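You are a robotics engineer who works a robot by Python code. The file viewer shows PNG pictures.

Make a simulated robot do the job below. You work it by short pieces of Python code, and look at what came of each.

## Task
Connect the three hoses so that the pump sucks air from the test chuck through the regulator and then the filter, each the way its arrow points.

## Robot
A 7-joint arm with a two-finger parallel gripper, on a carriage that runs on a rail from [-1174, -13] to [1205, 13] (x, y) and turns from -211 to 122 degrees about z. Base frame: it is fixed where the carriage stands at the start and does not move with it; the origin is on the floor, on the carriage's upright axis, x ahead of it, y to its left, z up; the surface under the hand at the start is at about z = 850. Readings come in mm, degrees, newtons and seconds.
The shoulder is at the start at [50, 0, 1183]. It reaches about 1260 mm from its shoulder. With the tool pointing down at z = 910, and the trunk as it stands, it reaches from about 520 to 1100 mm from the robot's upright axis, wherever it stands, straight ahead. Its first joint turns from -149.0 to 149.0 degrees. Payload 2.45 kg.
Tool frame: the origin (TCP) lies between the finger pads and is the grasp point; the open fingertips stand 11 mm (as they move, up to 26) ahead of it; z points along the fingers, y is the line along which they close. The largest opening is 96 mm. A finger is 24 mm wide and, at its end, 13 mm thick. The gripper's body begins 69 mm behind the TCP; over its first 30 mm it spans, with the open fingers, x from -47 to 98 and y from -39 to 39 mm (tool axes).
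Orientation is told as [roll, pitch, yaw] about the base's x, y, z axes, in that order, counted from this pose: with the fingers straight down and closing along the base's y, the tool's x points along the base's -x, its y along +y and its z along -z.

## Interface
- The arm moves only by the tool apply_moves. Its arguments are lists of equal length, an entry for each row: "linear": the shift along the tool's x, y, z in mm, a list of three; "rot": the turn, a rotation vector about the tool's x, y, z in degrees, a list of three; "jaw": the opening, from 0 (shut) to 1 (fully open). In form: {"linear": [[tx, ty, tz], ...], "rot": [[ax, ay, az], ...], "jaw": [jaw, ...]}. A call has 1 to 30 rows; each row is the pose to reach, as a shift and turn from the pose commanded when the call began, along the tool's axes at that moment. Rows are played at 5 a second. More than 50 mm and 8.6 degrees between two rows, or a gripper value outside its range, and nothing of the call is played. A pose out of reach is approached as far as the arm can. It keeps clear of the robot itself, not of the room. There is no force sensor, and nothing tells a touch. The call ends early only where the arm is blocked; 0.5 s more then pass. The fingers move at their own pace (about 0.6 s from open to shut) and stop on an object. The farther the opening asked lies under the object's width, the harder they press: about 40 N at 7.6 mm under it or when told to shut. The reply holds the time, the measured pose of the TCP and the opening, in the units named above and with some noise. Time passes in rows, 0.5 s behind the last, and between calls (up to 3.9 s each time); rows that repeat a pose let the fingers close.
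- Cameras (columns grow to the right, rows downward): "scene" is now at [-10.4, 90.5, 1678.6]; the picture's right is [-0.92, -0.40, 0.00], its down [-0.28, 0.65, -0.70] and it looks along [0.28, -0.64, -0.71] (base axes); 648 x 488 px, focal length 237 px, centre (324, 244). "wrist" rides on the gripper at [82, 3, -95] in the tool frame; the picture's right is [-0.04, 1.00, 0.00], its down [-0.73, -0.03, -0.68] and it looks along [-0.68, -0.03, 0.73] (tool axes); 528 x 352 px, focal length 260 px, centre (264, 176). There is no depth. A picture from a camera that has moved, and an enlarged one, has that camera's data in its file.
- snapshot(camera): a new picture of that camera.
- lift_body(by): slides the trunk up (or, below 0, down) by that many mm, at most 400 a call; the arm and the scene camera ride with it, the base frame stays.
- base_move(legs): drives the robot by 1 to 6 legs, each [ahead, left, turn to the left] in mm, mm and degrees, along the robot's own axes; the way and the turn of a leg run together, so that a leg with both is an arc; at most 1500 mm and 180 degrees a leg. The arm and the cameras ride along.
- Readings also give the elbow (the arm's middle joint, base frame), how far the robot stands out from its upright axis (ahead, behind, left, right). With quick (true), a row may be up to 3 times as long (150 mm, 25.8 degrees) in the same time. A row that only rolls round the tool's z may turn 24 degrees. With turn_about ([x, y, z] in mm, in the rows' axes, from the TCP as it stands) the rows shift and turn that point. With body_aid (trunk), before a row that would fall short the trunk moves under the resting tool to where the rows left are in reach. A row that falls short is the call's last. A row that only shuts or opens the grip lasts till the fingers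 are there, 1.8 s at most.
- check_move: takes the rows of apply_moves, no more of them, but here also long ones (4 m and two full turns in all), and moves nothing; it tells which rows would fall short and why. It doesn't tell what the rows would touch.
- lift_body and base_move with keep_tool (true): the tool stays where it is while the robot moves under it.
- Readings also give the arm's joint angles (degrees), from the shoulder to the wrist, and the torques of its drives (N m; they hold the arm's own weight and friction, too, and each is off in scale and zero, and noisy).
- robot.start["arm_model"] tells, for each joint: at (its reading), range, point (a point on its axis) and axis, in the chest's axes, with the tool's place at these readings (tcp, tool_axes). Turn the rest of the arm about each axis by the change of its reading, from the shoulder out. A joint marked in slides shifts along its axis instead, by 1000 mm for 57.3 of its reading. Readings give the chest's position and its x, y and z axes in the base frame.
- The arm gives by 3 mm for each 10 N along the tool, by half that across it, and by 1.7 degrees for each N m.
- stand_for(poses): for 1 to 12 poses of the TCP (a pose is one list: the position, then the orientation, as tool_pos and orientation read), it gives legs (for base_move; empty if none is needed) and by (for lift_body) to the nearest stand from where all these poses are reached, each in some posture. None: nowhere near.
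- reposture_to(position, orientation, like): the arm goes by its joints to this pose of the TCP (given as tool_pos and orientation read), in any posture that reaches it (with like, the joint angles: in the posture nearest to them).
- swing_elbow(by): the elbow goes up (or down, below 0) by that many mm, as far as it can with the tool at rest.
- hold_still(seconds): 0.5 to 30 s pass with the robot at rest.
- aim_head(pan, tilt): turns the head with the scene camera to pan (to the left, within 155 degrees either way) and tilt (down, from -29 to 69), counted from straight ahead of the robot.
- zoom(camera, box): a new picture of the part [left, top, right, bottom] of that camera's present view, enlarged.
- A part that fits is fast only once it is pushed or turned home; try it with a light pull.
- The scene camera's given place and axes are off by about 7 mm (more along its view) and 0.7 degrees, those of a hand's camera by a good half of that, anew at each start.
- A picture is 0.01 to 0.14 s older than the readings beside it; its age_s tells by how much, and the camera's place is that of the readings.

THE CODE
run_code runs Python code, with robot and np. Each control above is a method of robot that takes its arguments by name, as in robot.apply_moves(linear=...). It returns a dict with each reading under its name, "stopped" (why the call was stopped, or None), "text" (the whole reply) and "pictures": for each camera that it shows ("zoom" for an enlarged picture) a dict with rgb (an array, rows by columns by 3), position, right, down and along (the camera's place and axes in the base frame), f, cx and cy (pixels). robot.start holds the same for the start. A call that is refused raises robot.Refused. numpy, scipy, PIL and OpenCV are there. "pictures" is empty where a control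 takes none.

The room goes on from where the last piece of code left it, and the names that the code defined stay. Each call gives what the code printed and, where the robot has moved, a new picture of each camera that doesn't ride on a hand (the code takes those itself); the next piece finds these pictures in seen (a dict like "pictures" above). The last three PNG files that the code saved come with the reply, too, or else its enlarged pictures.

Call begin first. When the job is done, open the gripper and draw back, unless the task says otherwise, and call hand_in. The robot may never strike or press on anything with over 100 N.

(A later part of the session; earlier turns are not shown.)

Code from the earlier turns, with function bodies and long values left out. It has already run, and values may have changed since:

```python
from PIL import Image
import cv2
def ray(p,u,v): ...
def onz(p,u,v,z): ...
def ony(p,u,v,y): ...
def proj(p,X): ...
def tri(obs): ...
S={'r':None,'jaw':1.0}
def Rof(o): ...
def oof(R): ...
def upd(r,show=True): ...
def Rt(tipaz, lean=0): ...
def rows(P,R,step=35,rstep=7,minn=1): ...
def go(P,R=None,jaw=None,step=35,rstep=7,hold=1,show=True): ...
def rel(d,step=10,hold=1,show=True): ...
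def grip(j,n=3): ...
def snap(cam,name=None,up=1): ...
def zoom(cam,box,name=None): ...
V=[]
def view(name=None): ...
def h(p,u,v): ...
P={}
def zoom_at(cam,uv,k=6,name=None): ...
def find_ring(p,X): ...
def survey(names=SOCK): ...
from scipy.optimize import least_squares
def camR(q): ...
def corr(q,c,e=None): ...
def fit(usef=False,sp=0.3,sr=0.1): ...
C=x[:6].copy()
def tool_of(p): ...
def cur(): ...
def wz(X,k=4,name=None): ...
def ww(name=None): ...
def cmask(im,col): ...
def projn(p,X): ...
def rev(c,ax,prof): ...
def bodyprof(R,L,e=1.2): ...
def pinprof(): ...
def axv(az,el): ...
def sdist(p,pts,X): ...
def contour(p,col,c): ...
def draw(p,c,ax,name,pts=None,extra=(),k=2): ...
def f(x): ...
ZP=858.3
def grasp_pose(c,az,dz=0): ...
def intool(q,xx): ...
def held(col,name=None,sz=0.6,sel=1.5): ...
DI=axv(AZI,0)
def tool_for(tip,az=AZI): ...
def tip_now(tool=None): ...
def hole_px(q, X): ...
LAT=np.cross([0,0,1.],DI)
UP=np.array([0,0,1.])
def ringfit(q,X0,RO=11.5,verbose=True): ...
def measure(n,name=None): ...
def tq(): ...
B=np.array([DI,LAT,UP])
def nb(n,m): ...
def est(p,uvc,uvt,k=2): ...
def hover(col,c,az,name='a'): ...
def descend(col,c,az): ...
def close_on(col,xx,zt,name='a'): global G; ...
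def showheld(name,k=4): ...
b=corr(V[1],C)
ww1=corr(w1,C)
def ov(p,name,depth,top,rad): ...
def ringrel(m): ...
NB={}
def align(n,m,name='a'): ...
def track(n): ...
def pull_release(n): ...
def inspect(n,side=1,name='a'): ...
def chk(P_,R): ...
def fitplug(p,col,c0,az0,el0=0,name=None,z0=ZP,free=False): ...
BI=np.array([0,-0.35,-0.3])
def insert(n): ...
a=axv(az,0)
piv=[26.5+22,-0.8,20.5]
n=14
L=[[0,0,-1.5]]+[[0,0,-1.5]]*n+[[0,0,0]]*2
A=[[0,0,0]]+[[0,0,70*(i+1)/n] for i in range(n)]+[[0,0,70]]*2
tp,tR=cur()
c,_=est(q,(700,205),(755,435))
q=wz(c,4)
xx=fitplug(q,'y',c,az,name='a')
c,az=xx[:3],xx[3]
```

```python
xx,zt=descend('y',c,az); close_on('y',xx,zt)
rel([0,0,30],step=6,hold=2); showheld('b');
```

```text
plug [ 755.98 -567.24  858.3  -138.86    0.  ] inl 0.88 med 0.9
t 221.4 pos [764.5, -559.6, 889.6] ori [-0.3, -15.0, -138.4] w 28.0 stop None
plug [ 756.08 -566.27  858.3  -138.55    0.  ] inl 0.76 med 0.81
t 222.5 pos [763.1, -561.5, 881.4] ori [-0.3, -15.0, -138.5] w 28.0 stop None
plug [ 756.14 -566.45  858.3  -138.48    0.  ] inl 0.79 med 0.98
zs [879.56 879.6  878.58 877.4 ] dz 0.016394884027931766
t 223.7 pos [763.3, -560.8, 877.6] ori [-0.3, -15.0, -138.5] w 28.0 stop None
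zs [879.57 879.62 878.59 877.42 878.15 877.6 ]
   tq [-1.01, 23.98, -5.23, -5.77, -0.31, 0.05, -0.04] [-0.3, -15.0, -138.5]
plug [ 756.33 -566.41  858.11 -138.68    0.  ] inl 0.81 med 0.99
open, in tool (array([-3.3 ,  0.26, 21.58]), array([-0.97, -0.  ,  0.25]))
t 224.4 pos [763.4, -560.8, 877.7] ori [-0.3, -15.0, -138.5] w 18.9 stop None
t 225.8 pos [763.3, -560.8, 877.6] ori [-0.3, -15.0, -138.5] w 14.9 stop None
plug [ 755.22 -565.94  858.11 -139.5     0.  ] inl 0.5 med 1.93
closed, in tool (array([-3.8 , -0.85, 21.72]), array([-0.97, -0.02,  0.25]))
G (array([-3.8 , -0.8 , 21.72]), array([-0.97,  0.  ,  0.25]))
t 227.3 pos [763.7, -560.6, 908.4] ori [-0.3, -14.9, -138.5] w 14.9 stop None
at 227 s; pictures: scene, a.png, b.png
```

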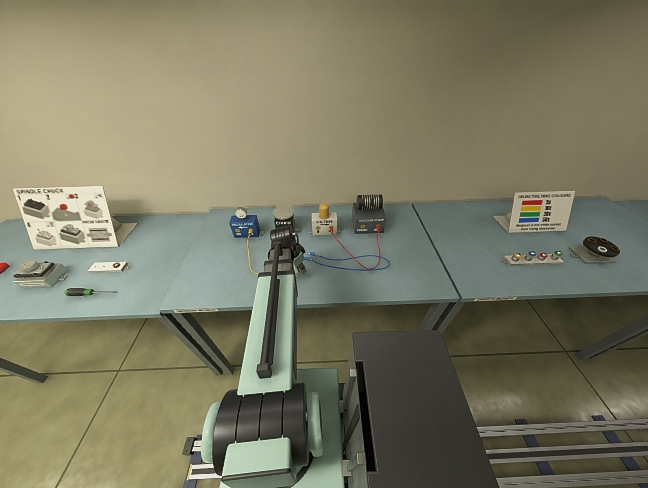

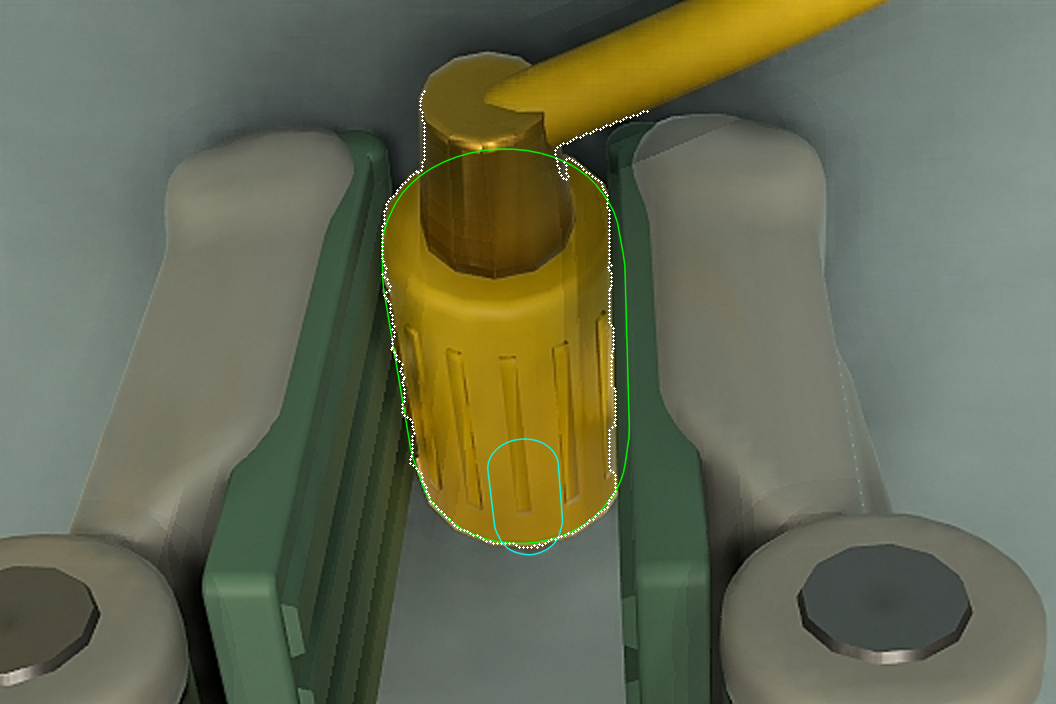

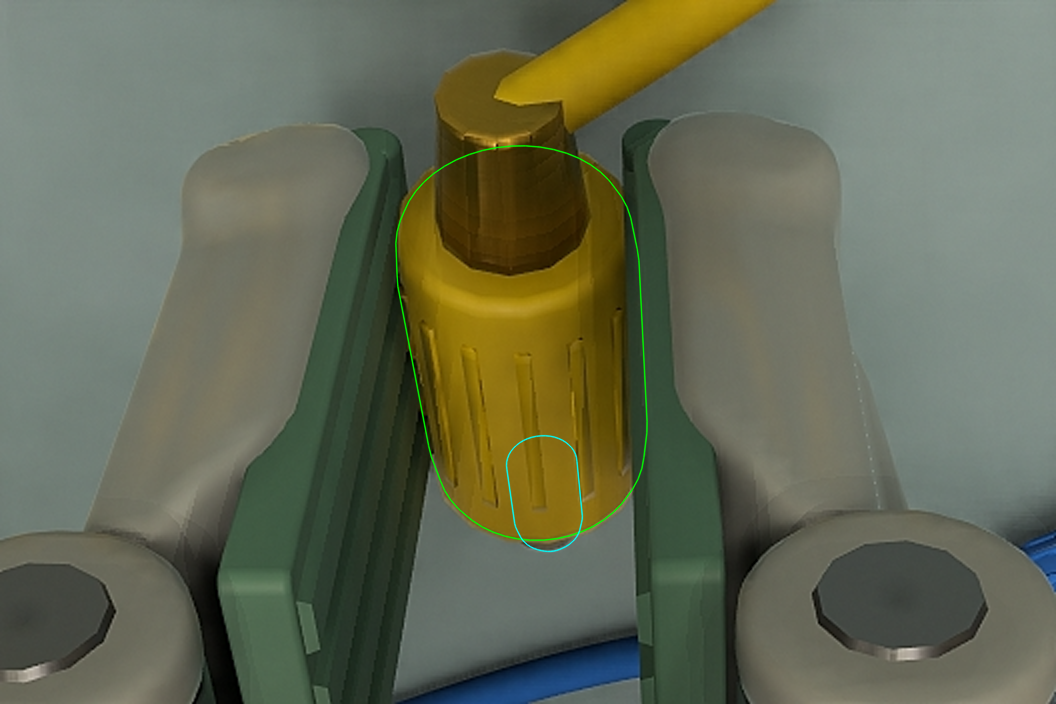

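```python
a0=corr(V[0],C)
Xc,res=tri([h(a0,320,507),h(b,676,496),h(ww1,645,491)]); print(Xc,res,'front edge',onz(a0,322/2,479/2,Xc[2]))
go(*tool_for([815,-660,905],-120),step=20,rstep=5)
go(*tool_for(P['chuck']-DI*60+UP*5),step=20,rstep=5)
go(*tool_for(P['chuck']-DI*25),step=8,hold=2)
showheld('b')
e=align('chuck',None); ww('c');
```

```text
[ 855.1  -863.59  974.94] [array([-0.4,  0.7]), array([ 1.3, -1.6]), array([-0.8,  0.8])] front edge [ 876.59 -810.51  974.94]
t 229.1 pos [829.4, -634.2, 927.4] ori [0.2, -14.6, -120.1] w 14.9 stop None
t 231.0 pos [856.0, -734.2, 926.2] ori [0.1, -15.0, -89.4] w 14.9 stop None
t 232.6 pos [854.0, -766.8, 919.0] ori [0.0, -15.0, -89.4] w 14.9 stop None
ring [-0.2 -2.5 -1.4] n 84 inl 81
ahead/lat/up  ring [26.95 -0.5  -0.18]  holepx [24.45 -0.27  1.22]  campose [24.45  0.63 -0.21]  toolpose [24.4   0.09  1.4 ]
ring [-0.14 -1.97 -1.16] n 82 inl 76
ahead/lat/up  ring [17.44  0.12 -0.5 ]  holepx [15.47  0.29  0.66]  campose [15.47  1.37  1.61]  toolpose [16.74 -0.32 -0.33]
ring [-0.16 -1.88 -1.11] n 76 inl 70
ahead/lat/up  ring [12.74 -0.85  0.75]  holepx [10.87 -0.66  1.87]  campose [10.87 -0.26  1.44]  toolpose [11.3  -0.41  1.71]
ring [-0.18 -2.39 -1.45] n 65 inl 57
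ahead/lat/up  ring [ 9.57  0.37 -0.4 ]  holepx [7.18 0.58 1.05]  campose [7.18 0.82 0.93]  toolpose [ 7.   -0.85 -0.3 ]
ring [-0.06 -1.05 -0.61] n 57 inl 52
ahead/lat/up  ring [ 6.94  0.64 -0.09]  holepx [5.88 0.71 0.52]  campose [5.88 0.87 0.99]  toolpose [ 4.73 -0.06  2.04]
offs []
   tq [-0.1, 35.13, -2.53, -2.29, -0.01, 0.18, -0.08] [0.0, -15.0, -89.4]
at 236 s; pictures: scene, b.png, a.png, c.png
```

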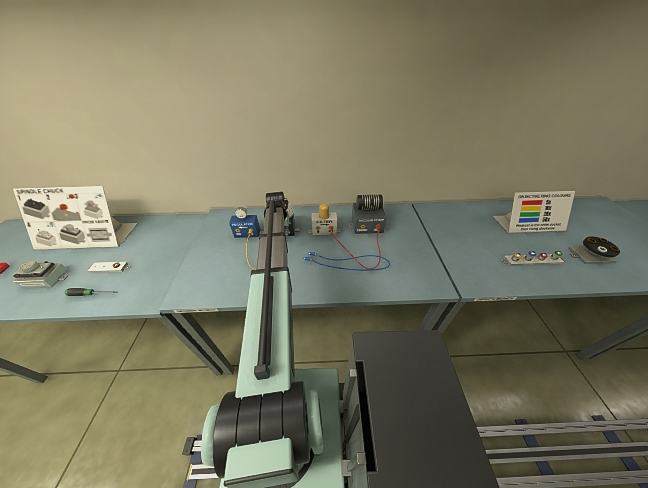

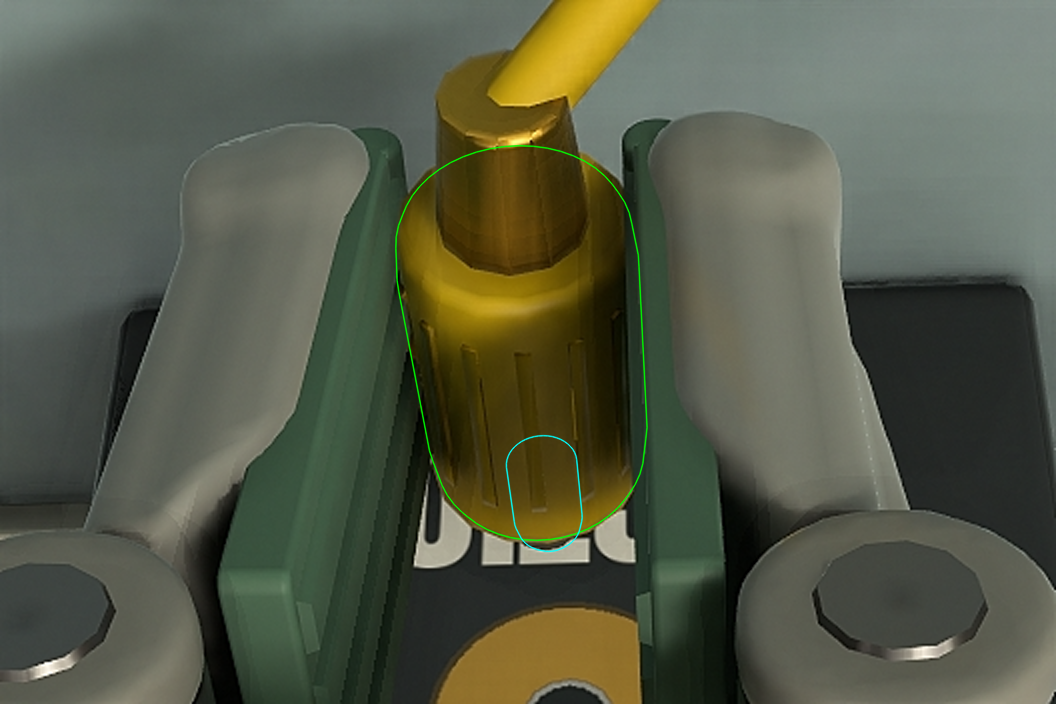

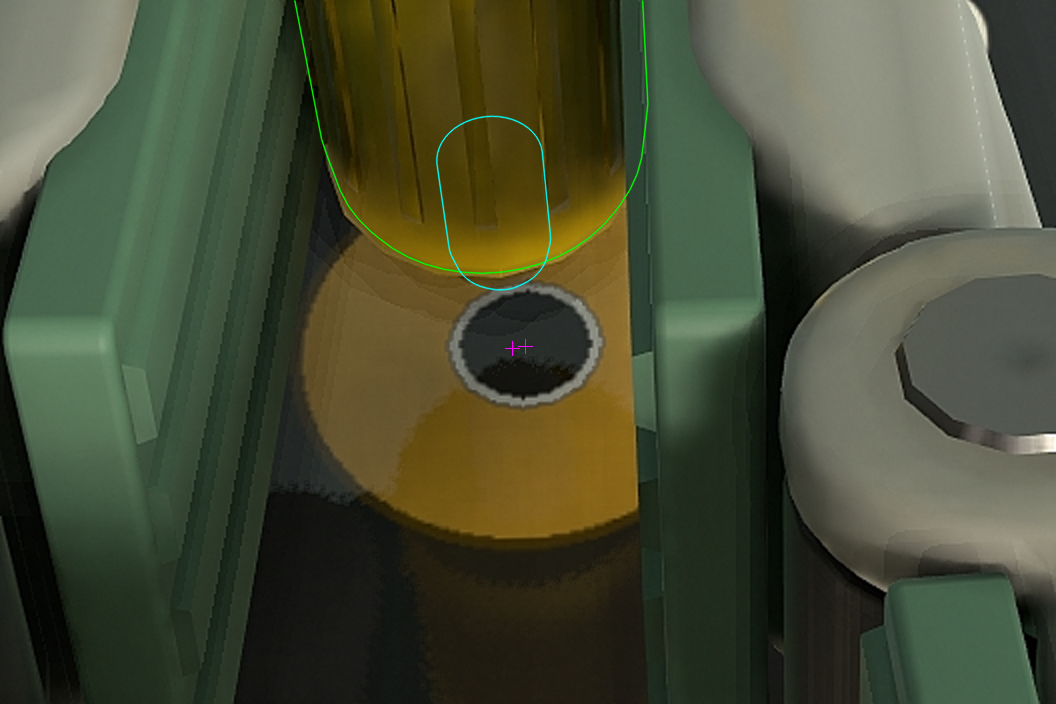

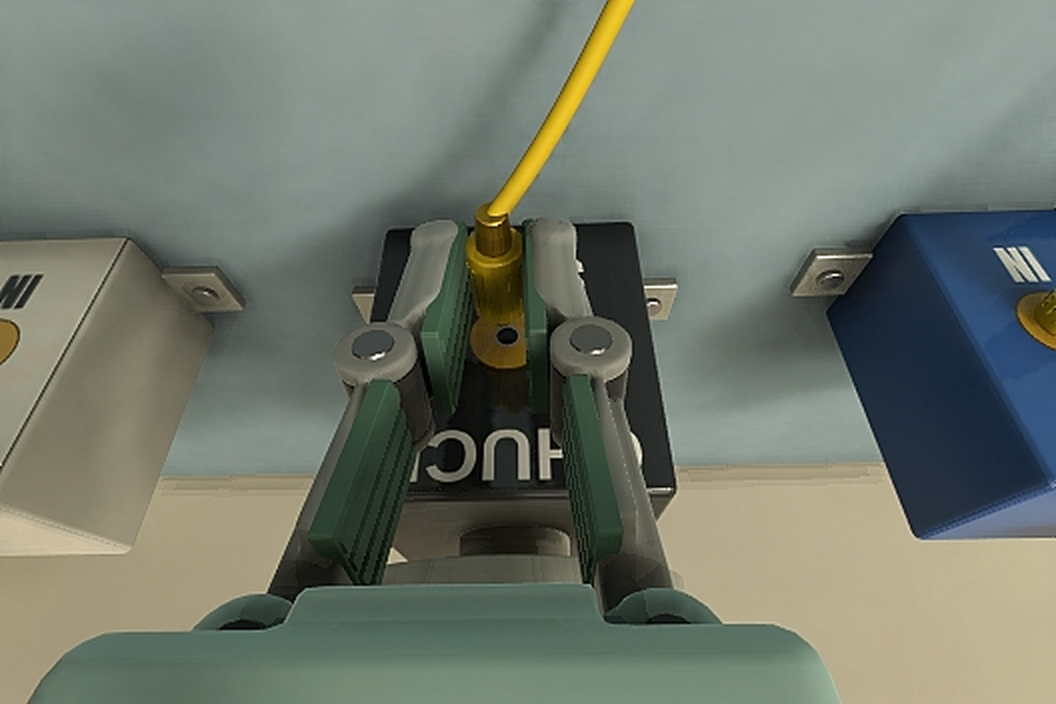

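```python
q=ww()
def onface(p,u,v,n):
    o,d=ray(p,u,v); return o+d*((P[n]-o)@DI)/(d@DI)
FT=[(onface(q,476/2,455/2,'chuck'),16,13),(onface(q,1020/2,264/2,'chuck'),10,14)]
def ortho(p,X,w_,h_,res=0.15):
    u,v=np.meshgrid(np.arange(-w_,w_,res),np.arange(-h_,h_,res))
    uv=projn(p,X+u.reshape(-1,1)*LAT+v.reshape(-1,1)*UP)-.5
    g=p['rgb'].astype(np.float32).mean(2)
    return cv2.remap(g,uv[:,0].reshape(u.shape).astype(np.float32),uv[:,1].reshape(u.shape).astype(np.float32),cv2.INTER_LINEAR,borderMode=cv2.BORDER_REPLICATE)
e_ref=ringrel('chuck'); REF=[]
for X,w_,h_ in FT:
    p=wz(X,4); REF.append(ortho(p,X,w_,h_))
tip_ref=tip_now(p['tool']); H_ref=tip_ref+B.T@e_ref
Image.fromarray(np.hstack([cv2.resize(r_,(300,260)) for r_ in REF]).astype(np.uint8)).save('b.png')
def textrel():
    obs=[]
    for (X,w_,h_),T_ in zip(FT,REF):
        p=wz(X,4); I=ortho(p,X,w_+4.5,h_+4.5); m=cv2.matchTemplate(I,T_,cv2.TM_CCOEFF_NORMED); _,sc,_,(j,i)=cv2.minMaxLoc(m)
        Xs=X+LAT*(j*.15-4.5)+UP*(i*.15-4.5); obs.append((p,X,proj(p,Xs),sc))
    s=least_squares(lambda d:np.concatenate([proj(p,X+d)-uv for p,X,uv,sc in obs]),np.zeros(3))
    print('      sc',[round(o[3],2) for o in obs],'res',np.round(s.fun,1),end='')
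    return B@(H_ref+s.x-tip_now(obs[0][0]['tool']))
def track(n):
    if n=='chuck': e=textrel()
    else: m,off=NB[n]; e=ringrel(m)+off
    t=S['r']['joint torques']
    print('   e',e,'j6',t[5],'j1,j2,j3,j5',t[0],t[1],t[2],t[4],'ori',S['r']['orientation']); return e,t[5]
print(e_ref); e,t=track('chuck')
d=e-BI; rel(DI*(d[0]-5)+LAT*d[1]*.8+UP*d[2]*.8,step=2,hold=2); e,t=track('chuck'); print(ringrel('chuck')); showheld('a');
```

```text
[ 6.94  0.64 -0.09]
      sc [1.0, 1.0] res [0. 0. 0. 0.]   e [ 6.94  0.64 -0.09] j6 0.18 j1,j2,j3,j5 -0.1 35.13 -2.53 -0.01 ori [0.0, -15.0, -89.4]
t 236.8 pos [852.7, -788.1, 919.6] ori [0.0, -15.0, -89.4] w 14.9 stop None
      sc [0.97, 0.94] res [ 0.   0.1 -0.  -0.1]   e [ 4.26  0.73 -0.09] j6 0.16 j1,j2,j3,j5 -0.03 34.8 -2.44 -0.03 ori [0.0, -15.0, -89.4]
[ 3.98  0.7  -0.04]
at 237 s; pictures: scene, b.png, a.png
```

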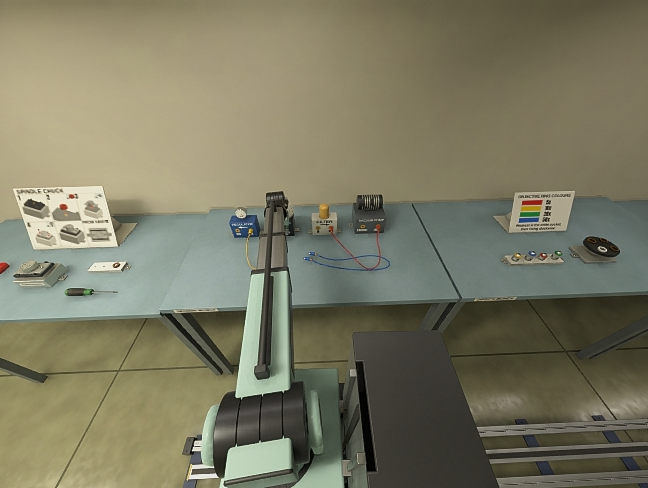

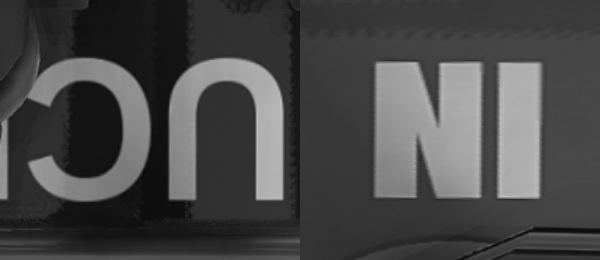

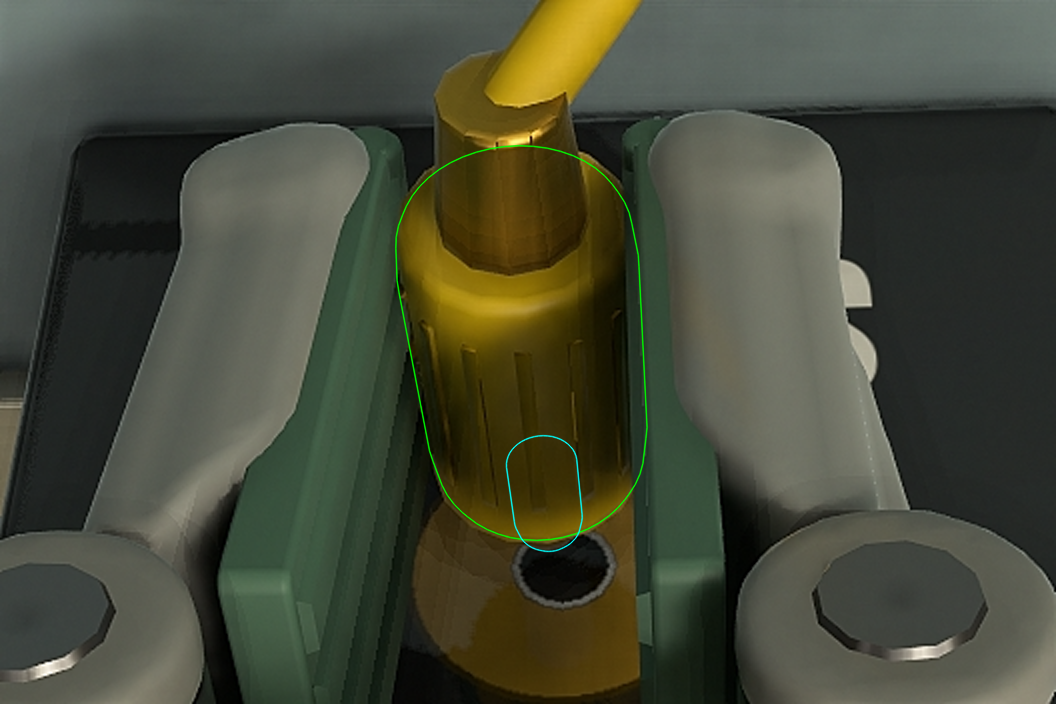

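```python
UPL=[-0.3]
def textrel():
    obs=[]
    for (X,w_,h_),T_ in zip(FT,REF):
        p=wz(X,4); I=ortho(p,X,w_+4.5,h_+4.5); m=cv2.matchTemplate(I,T_,cv2.TM_CCOEFF_NORMED); _,sc,_,(j,i)=cv2.minMaxLoc(m)
        Xs=X+LAT*(j*.15-4.5)+UP*(i*.15-4.5); obs.append((p,X,proj(p,Xs),sc))
    tip=tip_now(obs[0][0]['tool']); two=obs[1][3]>0.85
    def f(d):
        r=np.concatenate([proj(p,X+d)-uv for p,X,uv,sc in (obs if two else obs[:1])])
        return r if two else np.r_[r,10*((H_ref+d-tip)[2]-UPL[0])]
    s=least_squares(f,np.zeros(3)); e=B@(H_ref+s.x-tip)
    if two: UPL[0]=e[2]
    print('      sc',[round(o[3],2) for o in obs],end='')
    return e
e,t=insert('chuck'); showheld('a');
```

```text
sc [0.97, 0.94]   e [ 4.26  0.73 -0.09] j6 0.16 j1,j2,j3,j5 -0.03 34.8 -2.44 -0.03 ori [0.0, -15.0, -89.4]
      sc [0.95, 0.98]   e [ 4.05 -0.63 -0.14] j6 0.1 j1,j2,j3,j5 -0.53 34.69 -2.41 -0.08 ori [0.0, -15.0, -89.4]
      sc [0.94, 0.94]   e [ 2.   -0.97 -0.05] j6 0.1 j1,j2,j3,j5 0.16 35.11 -2.28 -0.05 ori [0.0, -15.0, -89.4]
      sc [0.92, 0.95]   e [ 1.84 -0.89 -1.08] j6 0.09 j1,j2,j3,j5 -0.22 35.03 -2.63 -0.07 ori [0.0, -15.0, -89.4]
      sc [0.92, 0.94]   e [ 1.96 -0.92 -1.14] j6 0.13 j1,j2,j3,j5 -0.23 35.07 -2.48 -0.08 ori [0.0, -15.0, -89.4]
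      sc [0.97, 0.89]   e [1.62 0.55 0.86] j6 0.21 j1,j2,j3,j5 -0.02 34.04 -2.61 0.03 ori [0.1, -15.0, -89.4]
      sc [0.94, 0.91]   e [ 0.4  -0.29 -0.79] j6 0.24 j1,j2,j3,j5 0.77 34.09 -1.21 -0.04 ori [0.1, -14.9, -89.3]
      sc [0.93, 0.88]   e [-0.08 -0.32 -0.85] j6 0.52 j1,j2,j3,j5 0.81 33.72 -0.01 -0.27 ori [0.1, -14.9, -89.3]
      sc [0.94, 0.86]   e [-1.81 -0.34 -0.77] j6 1.08 j1,j2,j3,j5 0.68 35.04 1.8 -0.32 ori [0.0, -14.6, -89.3]
      sc [0.93, 0.85]   e [-2.19 -0.37 -0.77] j6 1.2 j1,j2,j3,j5 0.83 35.43 2.71 -0.35 ori [0.0, -14.6, -89.3]
      sc [0.9, 0.82]   e [-3.17 -0.31 -0.77] j6 1.77 j1,j2,j3,j5 0.84 34.65 4.93 -0.47 ori [0.0, -14.5, -89.3]
      sc [0.9, 0.82]   e [-3.81 -0.23 -0.77] j6 2.05 j1,j2,j3,j5 1.29 35.61 6.85 -0.5 ori [0.1, -14.5, -89.3]
      sc [0.85, 0.72]   e [-7.81 -0.28 -0.77] j6 1.59 j1,j2,j3,j5 -0.83 35.2 4.88 0.1 ori [-0.1, -14.7, -89.4]
      sc [0.84, 0.72]   e [-7.78 -0.22 -0.77] j6 2.29 j1,j2,j3,j5 -0.67 36.25 7.79 0.11 ori [-0.1, -14.3, -89.4]
      sc [0.83, 0.73]   e [-8.27 -0.27 -0.77] j6 2.95 j1,j2,j3,j5 1.7 38.52 10.47 -0.64 ori [0.1, -14.0, -89.3]
      sc [0.84, 0.72]   e [-7.86 -0.3  -0.77] j6 3.61 j1,j2,j3,j5 1.81 42.25 12.15 -0.59 ori [0.0, -13.6, -89.2]
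at 250 s; pictures: scene, a.png
```

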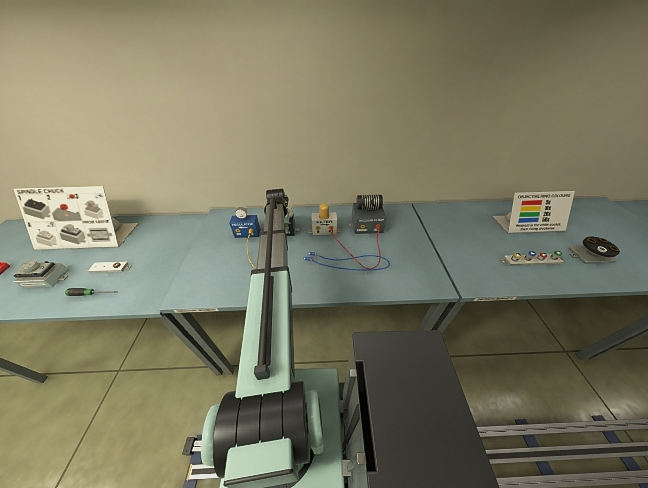

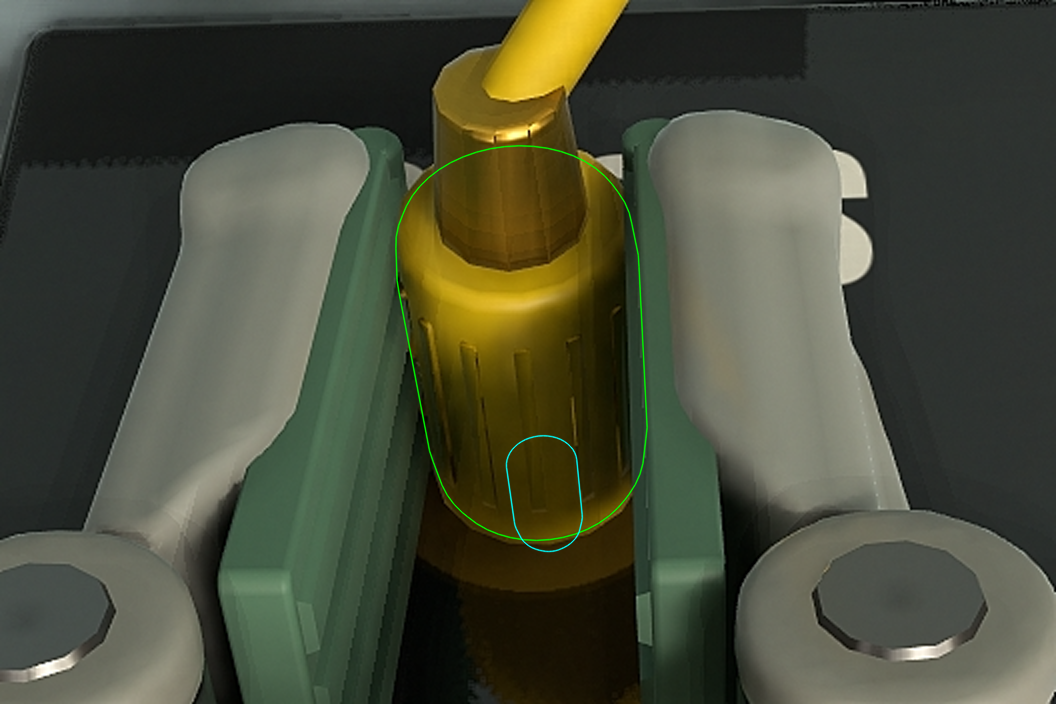

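```python
if pull_release('chuck'):
    inspect('chuck')
    go([1100,-690,1050],Rt(-90,0),hold=2)
    sz=zoom('scene',[230,180,400,320],'c')
    go([700,-660,1000],Rt(-90,-5),hold=2)
    A1=ww('b')
```

```text
sc [0.84, 0.72]   e [-7.86 -0.3  -0.77] j6 3.61 j1,j2,j3,j5 1.81 42.25 12.15 -0.59 ori [0.0, -13.6, -89.2]
      sc [0.84, 0.72]   e [-8.37 -0.28 -0.77] j6 0.69 j1,j2,j3,j5 -0.06 33.91 0.1 -0.01 ori [0.0, -14.7, -89.3]
      sc [0.84, 0.72]   e [-8.26 -0.3  -0.77] j6 -0.26 j1,j2,j3,j5 -2.11 31.4 -3.7 0.44 ori [0.0, -15.1, -89.5]
      sc [0.85, 0.72]   e [-8.29 -0.19 -0.77] j6 -1.35 j1,j2,j3,j5 -1.03 26.23 -7.49 0.28 ori [0.0, -15.5, -89.5]
holds True
      sc [0.85, 0.72]   e [-7.96 -0.21 -0.77] j6 1.12 j1,j2,j3,j5 -1.23 34.96 2.27 0.44 ori [-0.2, -14.8, -89.4]
t 256.6 pos [854.3, -803.9, 918.5] ori [-0.2, -14.6, -89.4] w 29.7 stop None
   tq [0.28, 35.79, -0.42, -0.21, -0.1, 0.53, -0.04] [-0.2, -14.6, -89.4]
t 258.6 pos [855.3, -790.8, 968.1] ori [-0.1, -14.8, -89.4] w 29.7 stop None
t 261.3 pos [906.5, -757.1, 960.0] ori [-0.1, -5.2, -164.1] w 76.7 stop None
t 264.1 pos [1098.3, -690.3, 1049.7] ori [0.1, -0.2, -90.0] w 76.7 stop None
t 267.2 pos [702.1, -660.4, 998.3] ori [0.1, 5.3, -89.9] w 76.7 stop None
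at 267 s; pictures: scene, a.png, c.png, b.png
```

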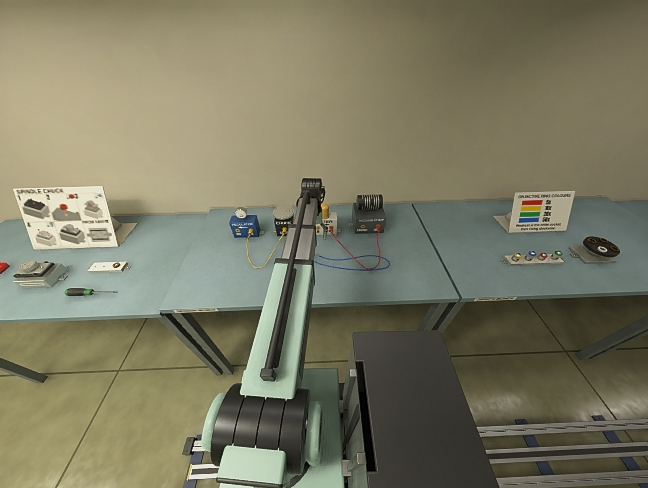

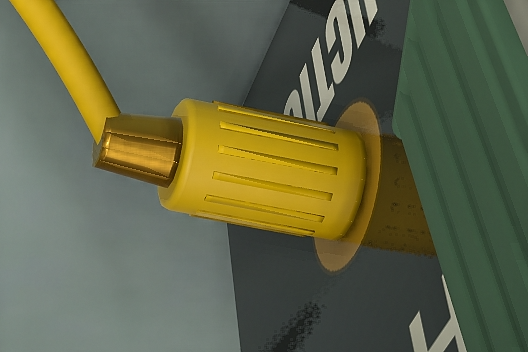

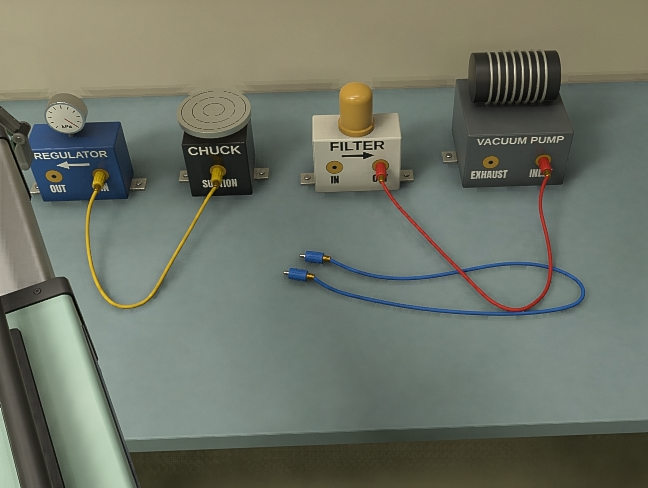

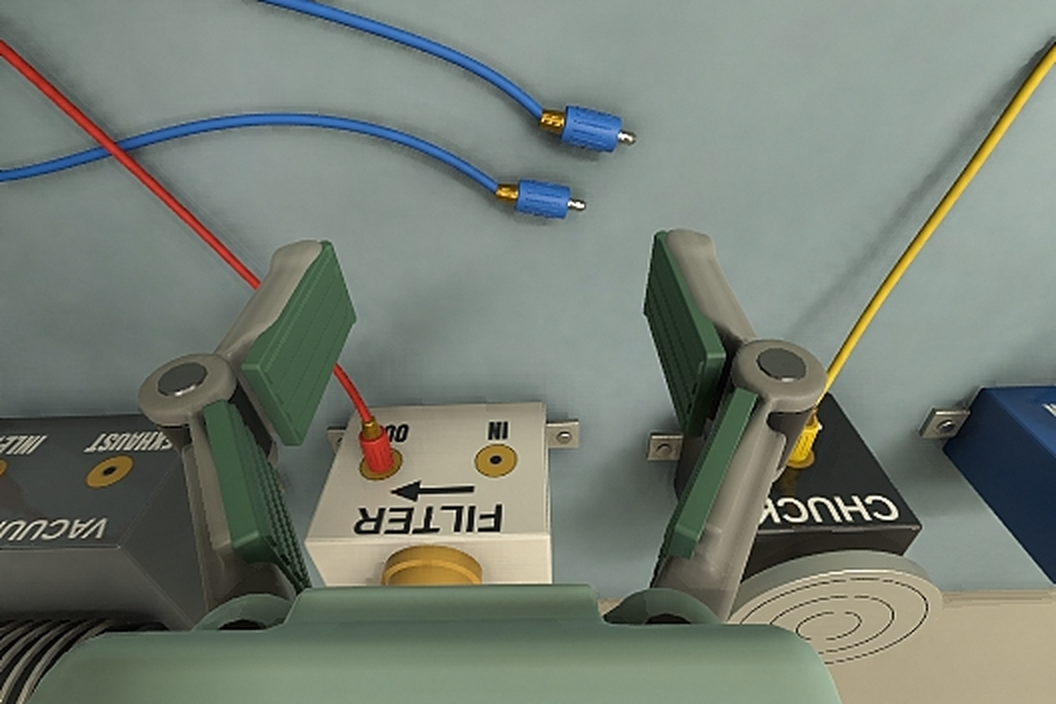

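```python
c2,az2=est(A1,(544,199),(584,205)); c1,az1=est(A1,(591,129),(634,139)); print(c2,az2,c1,az1)
go([480,-660,980],Rt(-90,-10),hold=2)
q=wz([460,-630,855],2,'c')
go([660,-680,990],Rt(-30,10),jaw=28/96)
c,az=hover('b',c2,az2); ww('b');
```

```text
[ 715.85 -687.95  858.3 ] -10.491488287859516 [ 736.77 -657.11  858.3 ] -13.996984395997883
t 269.0 pos [479.5, -656.4, 980.5] ori [0.2, 9.8, -90.0] w 76.7 stop None
t 271.5 pos [660.2, -681.7, 990.5] ori [-0.2, -9.8, -29.9] w 28.1 stop None
t 272.6 pos [705.4, -686.0, 948.6] ori [-0.1, -15.2, -10.5] w 28.1 stop None
plug [ 718.79 -687.99  858.3   -11.43    0.  ] inl 0.71 med 0.53
t 273.7 pos [707.4, -686.1, 907.0] ori [-0.2, -14.7, -11.4] w 28.1 stop None
plug [ 718.28 -688.86  858.3   -11.73    0.  ] inl 0.67 med 0.88
at 274 s; pictures: scene, c.png, a.png, b.png
```

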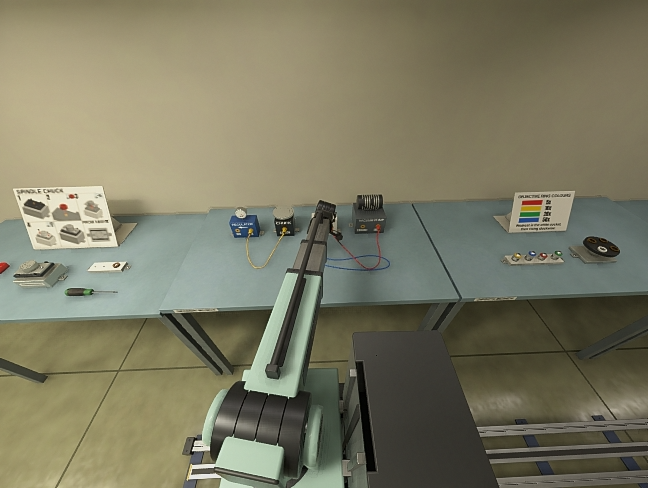

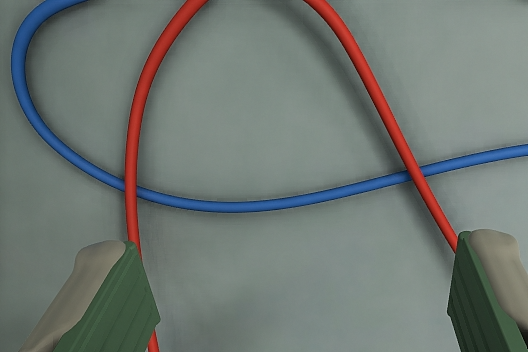

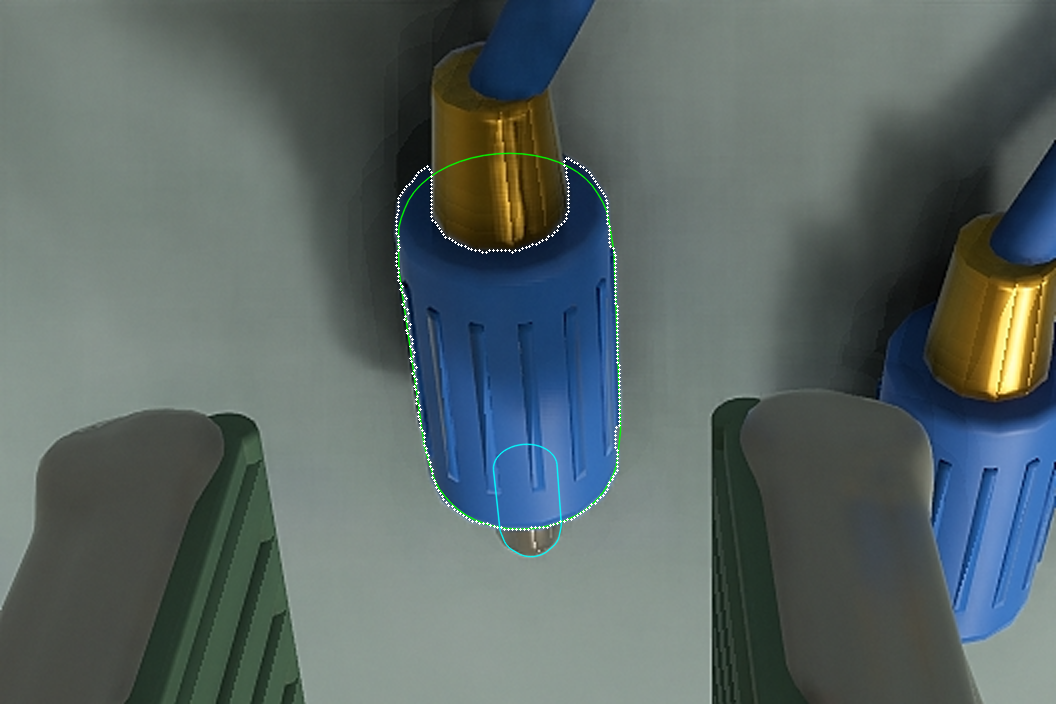

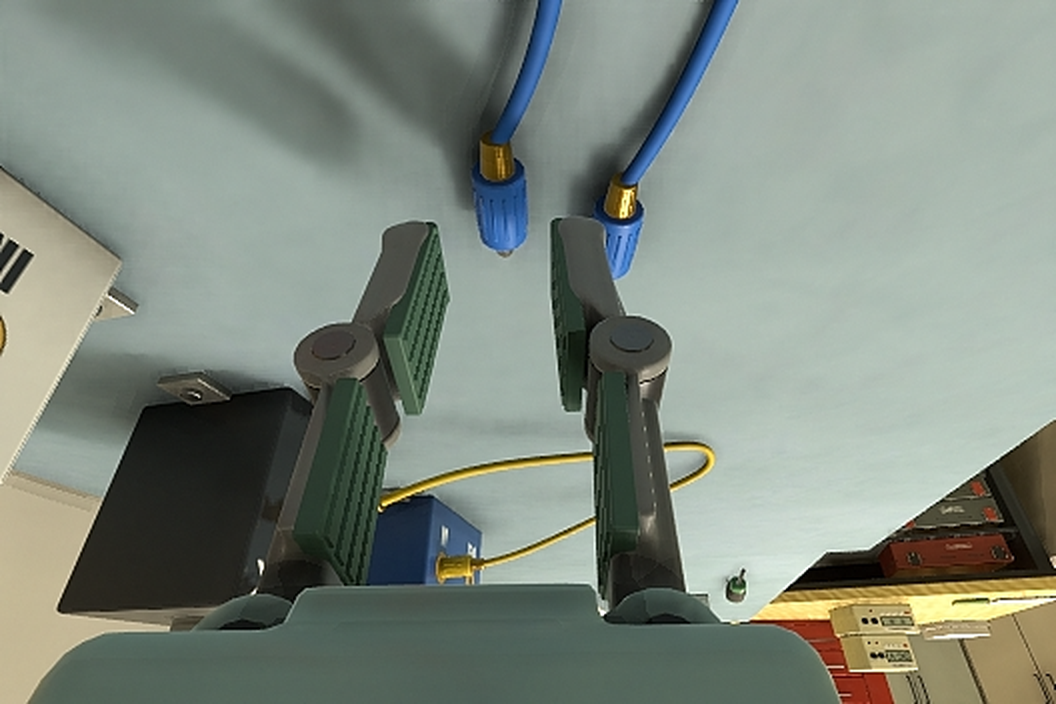

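```python
grip(22.5/96,3)
xx,zt=descend('b',c,az); close_on('b',xx,zt)
rel([0,0,30],step=6,hold=2); showheld('b');
```

```text
t 274.6 pos [708.1, -684.1, 905.5] ori [-0.2, -14.7, -11.4] w 22.2 stop None
plug [ 719.76 -688.25  858.3   -11.59    0.  ] inl 0.67 med 0.95
t 275.7 pos [708.3, -683.4, 888.8] ori [-0.2, -14.8, -11.3] w 22.2 stop None
plug [ 718.04 -688.64  858.3   -11.61    0.  ] inl 0.64 med 1.07
t 276.8 pos [708.2, -686.1, 882.7] ori [-0.2, -14.7, -11.4] w 22.2 stop None
plug [ 717.85 -688.39  858.3   -11.68    0.  ] inl 0.61 med 1.12
zs [879.25 878.8  877.92 878.7 ] dz 0.13160019526776523
t 277.7 pos [709.0, -685.7, 878.3] ori [-0.1, -14.9, -11.5] w 22.2 stop None
zs [879.39 878.93 878.05 878.83 878.3  878.3 ]
   tq [0.42, 30.39, -4.19, -4.13, 0.1, -0.21, -0.07] [-0.1, -14.9, -11.5]
plug [ 718.13 -687.98  858.05  -11.91    0.  ] inl 0.62 med 1.17
open, in tool (array([-3.2 , -0.43, 21.79]), array([-0.97, -0.01,  0.25]))
t 278.3 pos [708.8, -685.6, 878.2] ori [-0.1, -14.9, -11.5] w 19.3 stop None
t 279.5 pos [708.7, -685.4, 878.2] ori [-0.1, -14.9, -11.5] w 14.5 stop None
plug [ 718.05 -688.23  857.96  -11.48    0.  ] inl 0.46 med 3.21
closed, in tool (array([-3.48, -0.87, 21.86]), array([-0.97,  0.  ,  0.26]))
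G (array([-3.48, -0.8 , 21.86]), array([-0.97,  0.  ,  0.26]))
t 281.2 pos [711.4, -683.3, 907.4] ori [-0.1, -14.9, -11.5] w 14.5 stop None
at 281 s; pictures: scene, a.png, b.png
```

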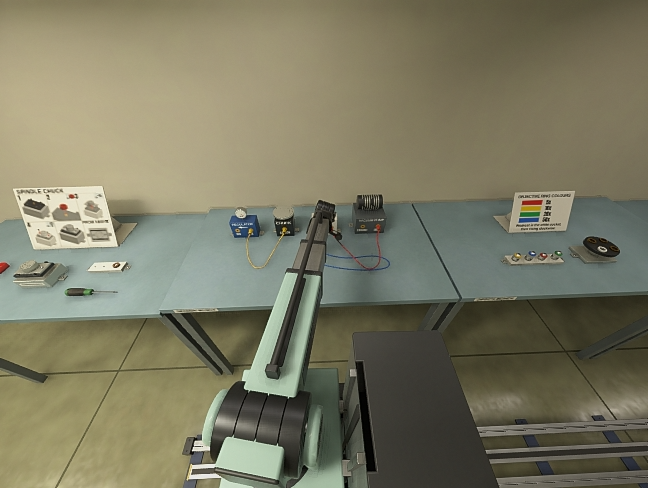

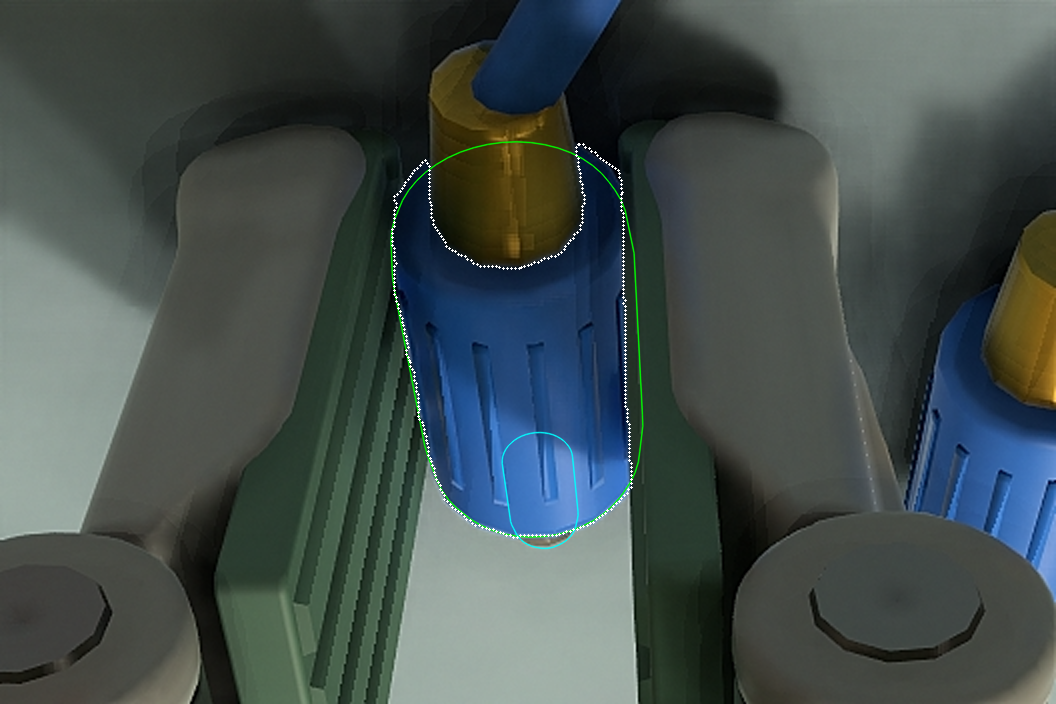

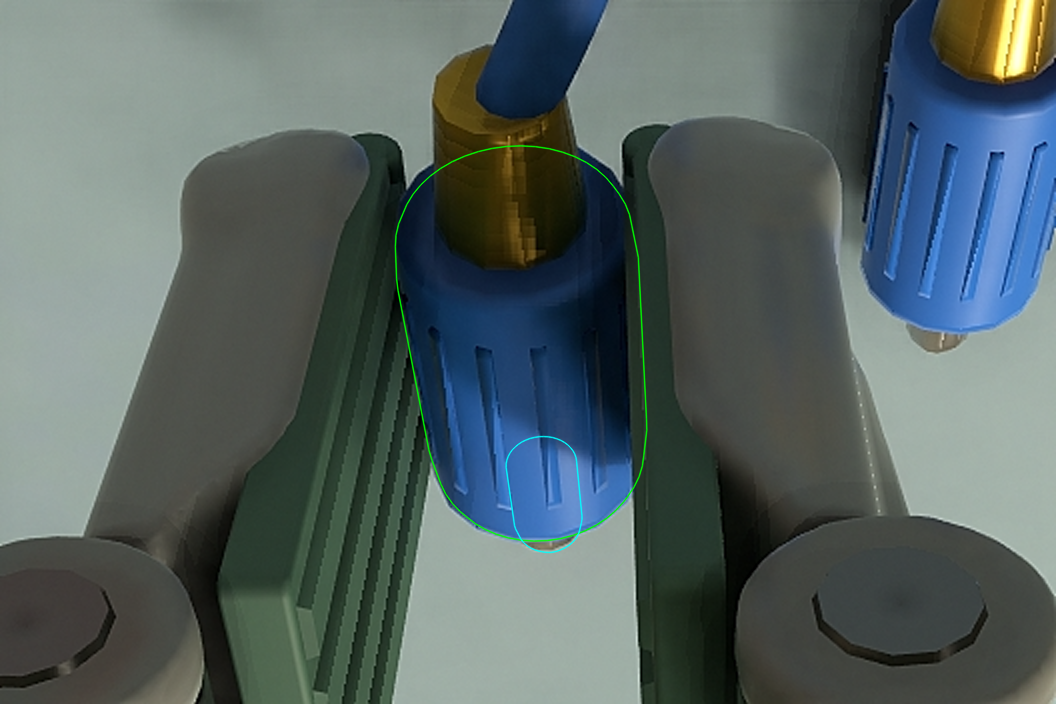

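```python
go(*tool_for([725,-730,900],-50),step=20,rstep=5)
go(*tool_for(P['fIN']-DI*55+UP*3),step=20,rstep=5)
go(*tool_for(P['fIN']-DI*25),step=8,hold=2)
showheld('b')
e=align('fIN',None); q=ww('c')
```

```text
t 283.4 pos [705.9, -707.1, 918.7] ori [0.2, -14.7, -50.0] w 14.5 stop None
t 285.5 pos [685.8, -738.5, 923.9] ori [0.2, -15.0, -89.5] w 14.5 stop None
t 287.1 pos [686.5, -767.6, 920.4] ori [0.2, -15.0, -89.5] w 14.5 stop None
ring [ 0.02 -1.68 -0.91] n 82 inl 82
ahead/lat/up  ring [27.87 -0.19 -0.82]  holepx [26.19 -0.19  0.09]  campose [26.19  0.77  0.04]  toolpose [25.86  0.96 -0.  ]
ring [ 0.02 -1.68 -0.97] n 81 inl 75
ahead/lat/up  ring [16.87 -0.35 -0.6 ]  holepx [15.18 -0.35  0.37]  campose [15.18 -0.22  0.35]  toolpose [15.25 -0.07  0.1 ]
ring [ 0.03 -1.56 -0.9 ] n 68 inl 63
ahead/lat/up  ring [12.3  -0.19 -0.26]  holepx [10.74 -0.2   0.64]  campose [10.74 -0.02  1.39]  toolpose [11.39  0.72  0.35]
ring [-0.   -1.97 -1.17] n 61 inl 58
ahead/lat/up  ring [ 8.38 -0.13  0.64]  holepx [ 6.41 -0.1   1.81]  campose [6.41 0.45 1.13]  toolpose [6.93 0.29 1.17]
ring [-0.79 -1.72 -0.66] n 56 inl 46
ahead/lat/up  ring [ 5.89 -0.01 -0.02]  holepx [4.18 0.8  0.64]  campose [4.18 0.8  0.64]  toolpose [5.26 1.42 0.1 ]
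offs []
   tq [-0.43, 35.43, -2.5, -2.47, 0.16, 0.15, -0.09] [0.2, -14.9, -89.5]
at 290 s; pictures: scene, b.png, a.png, c.png
```

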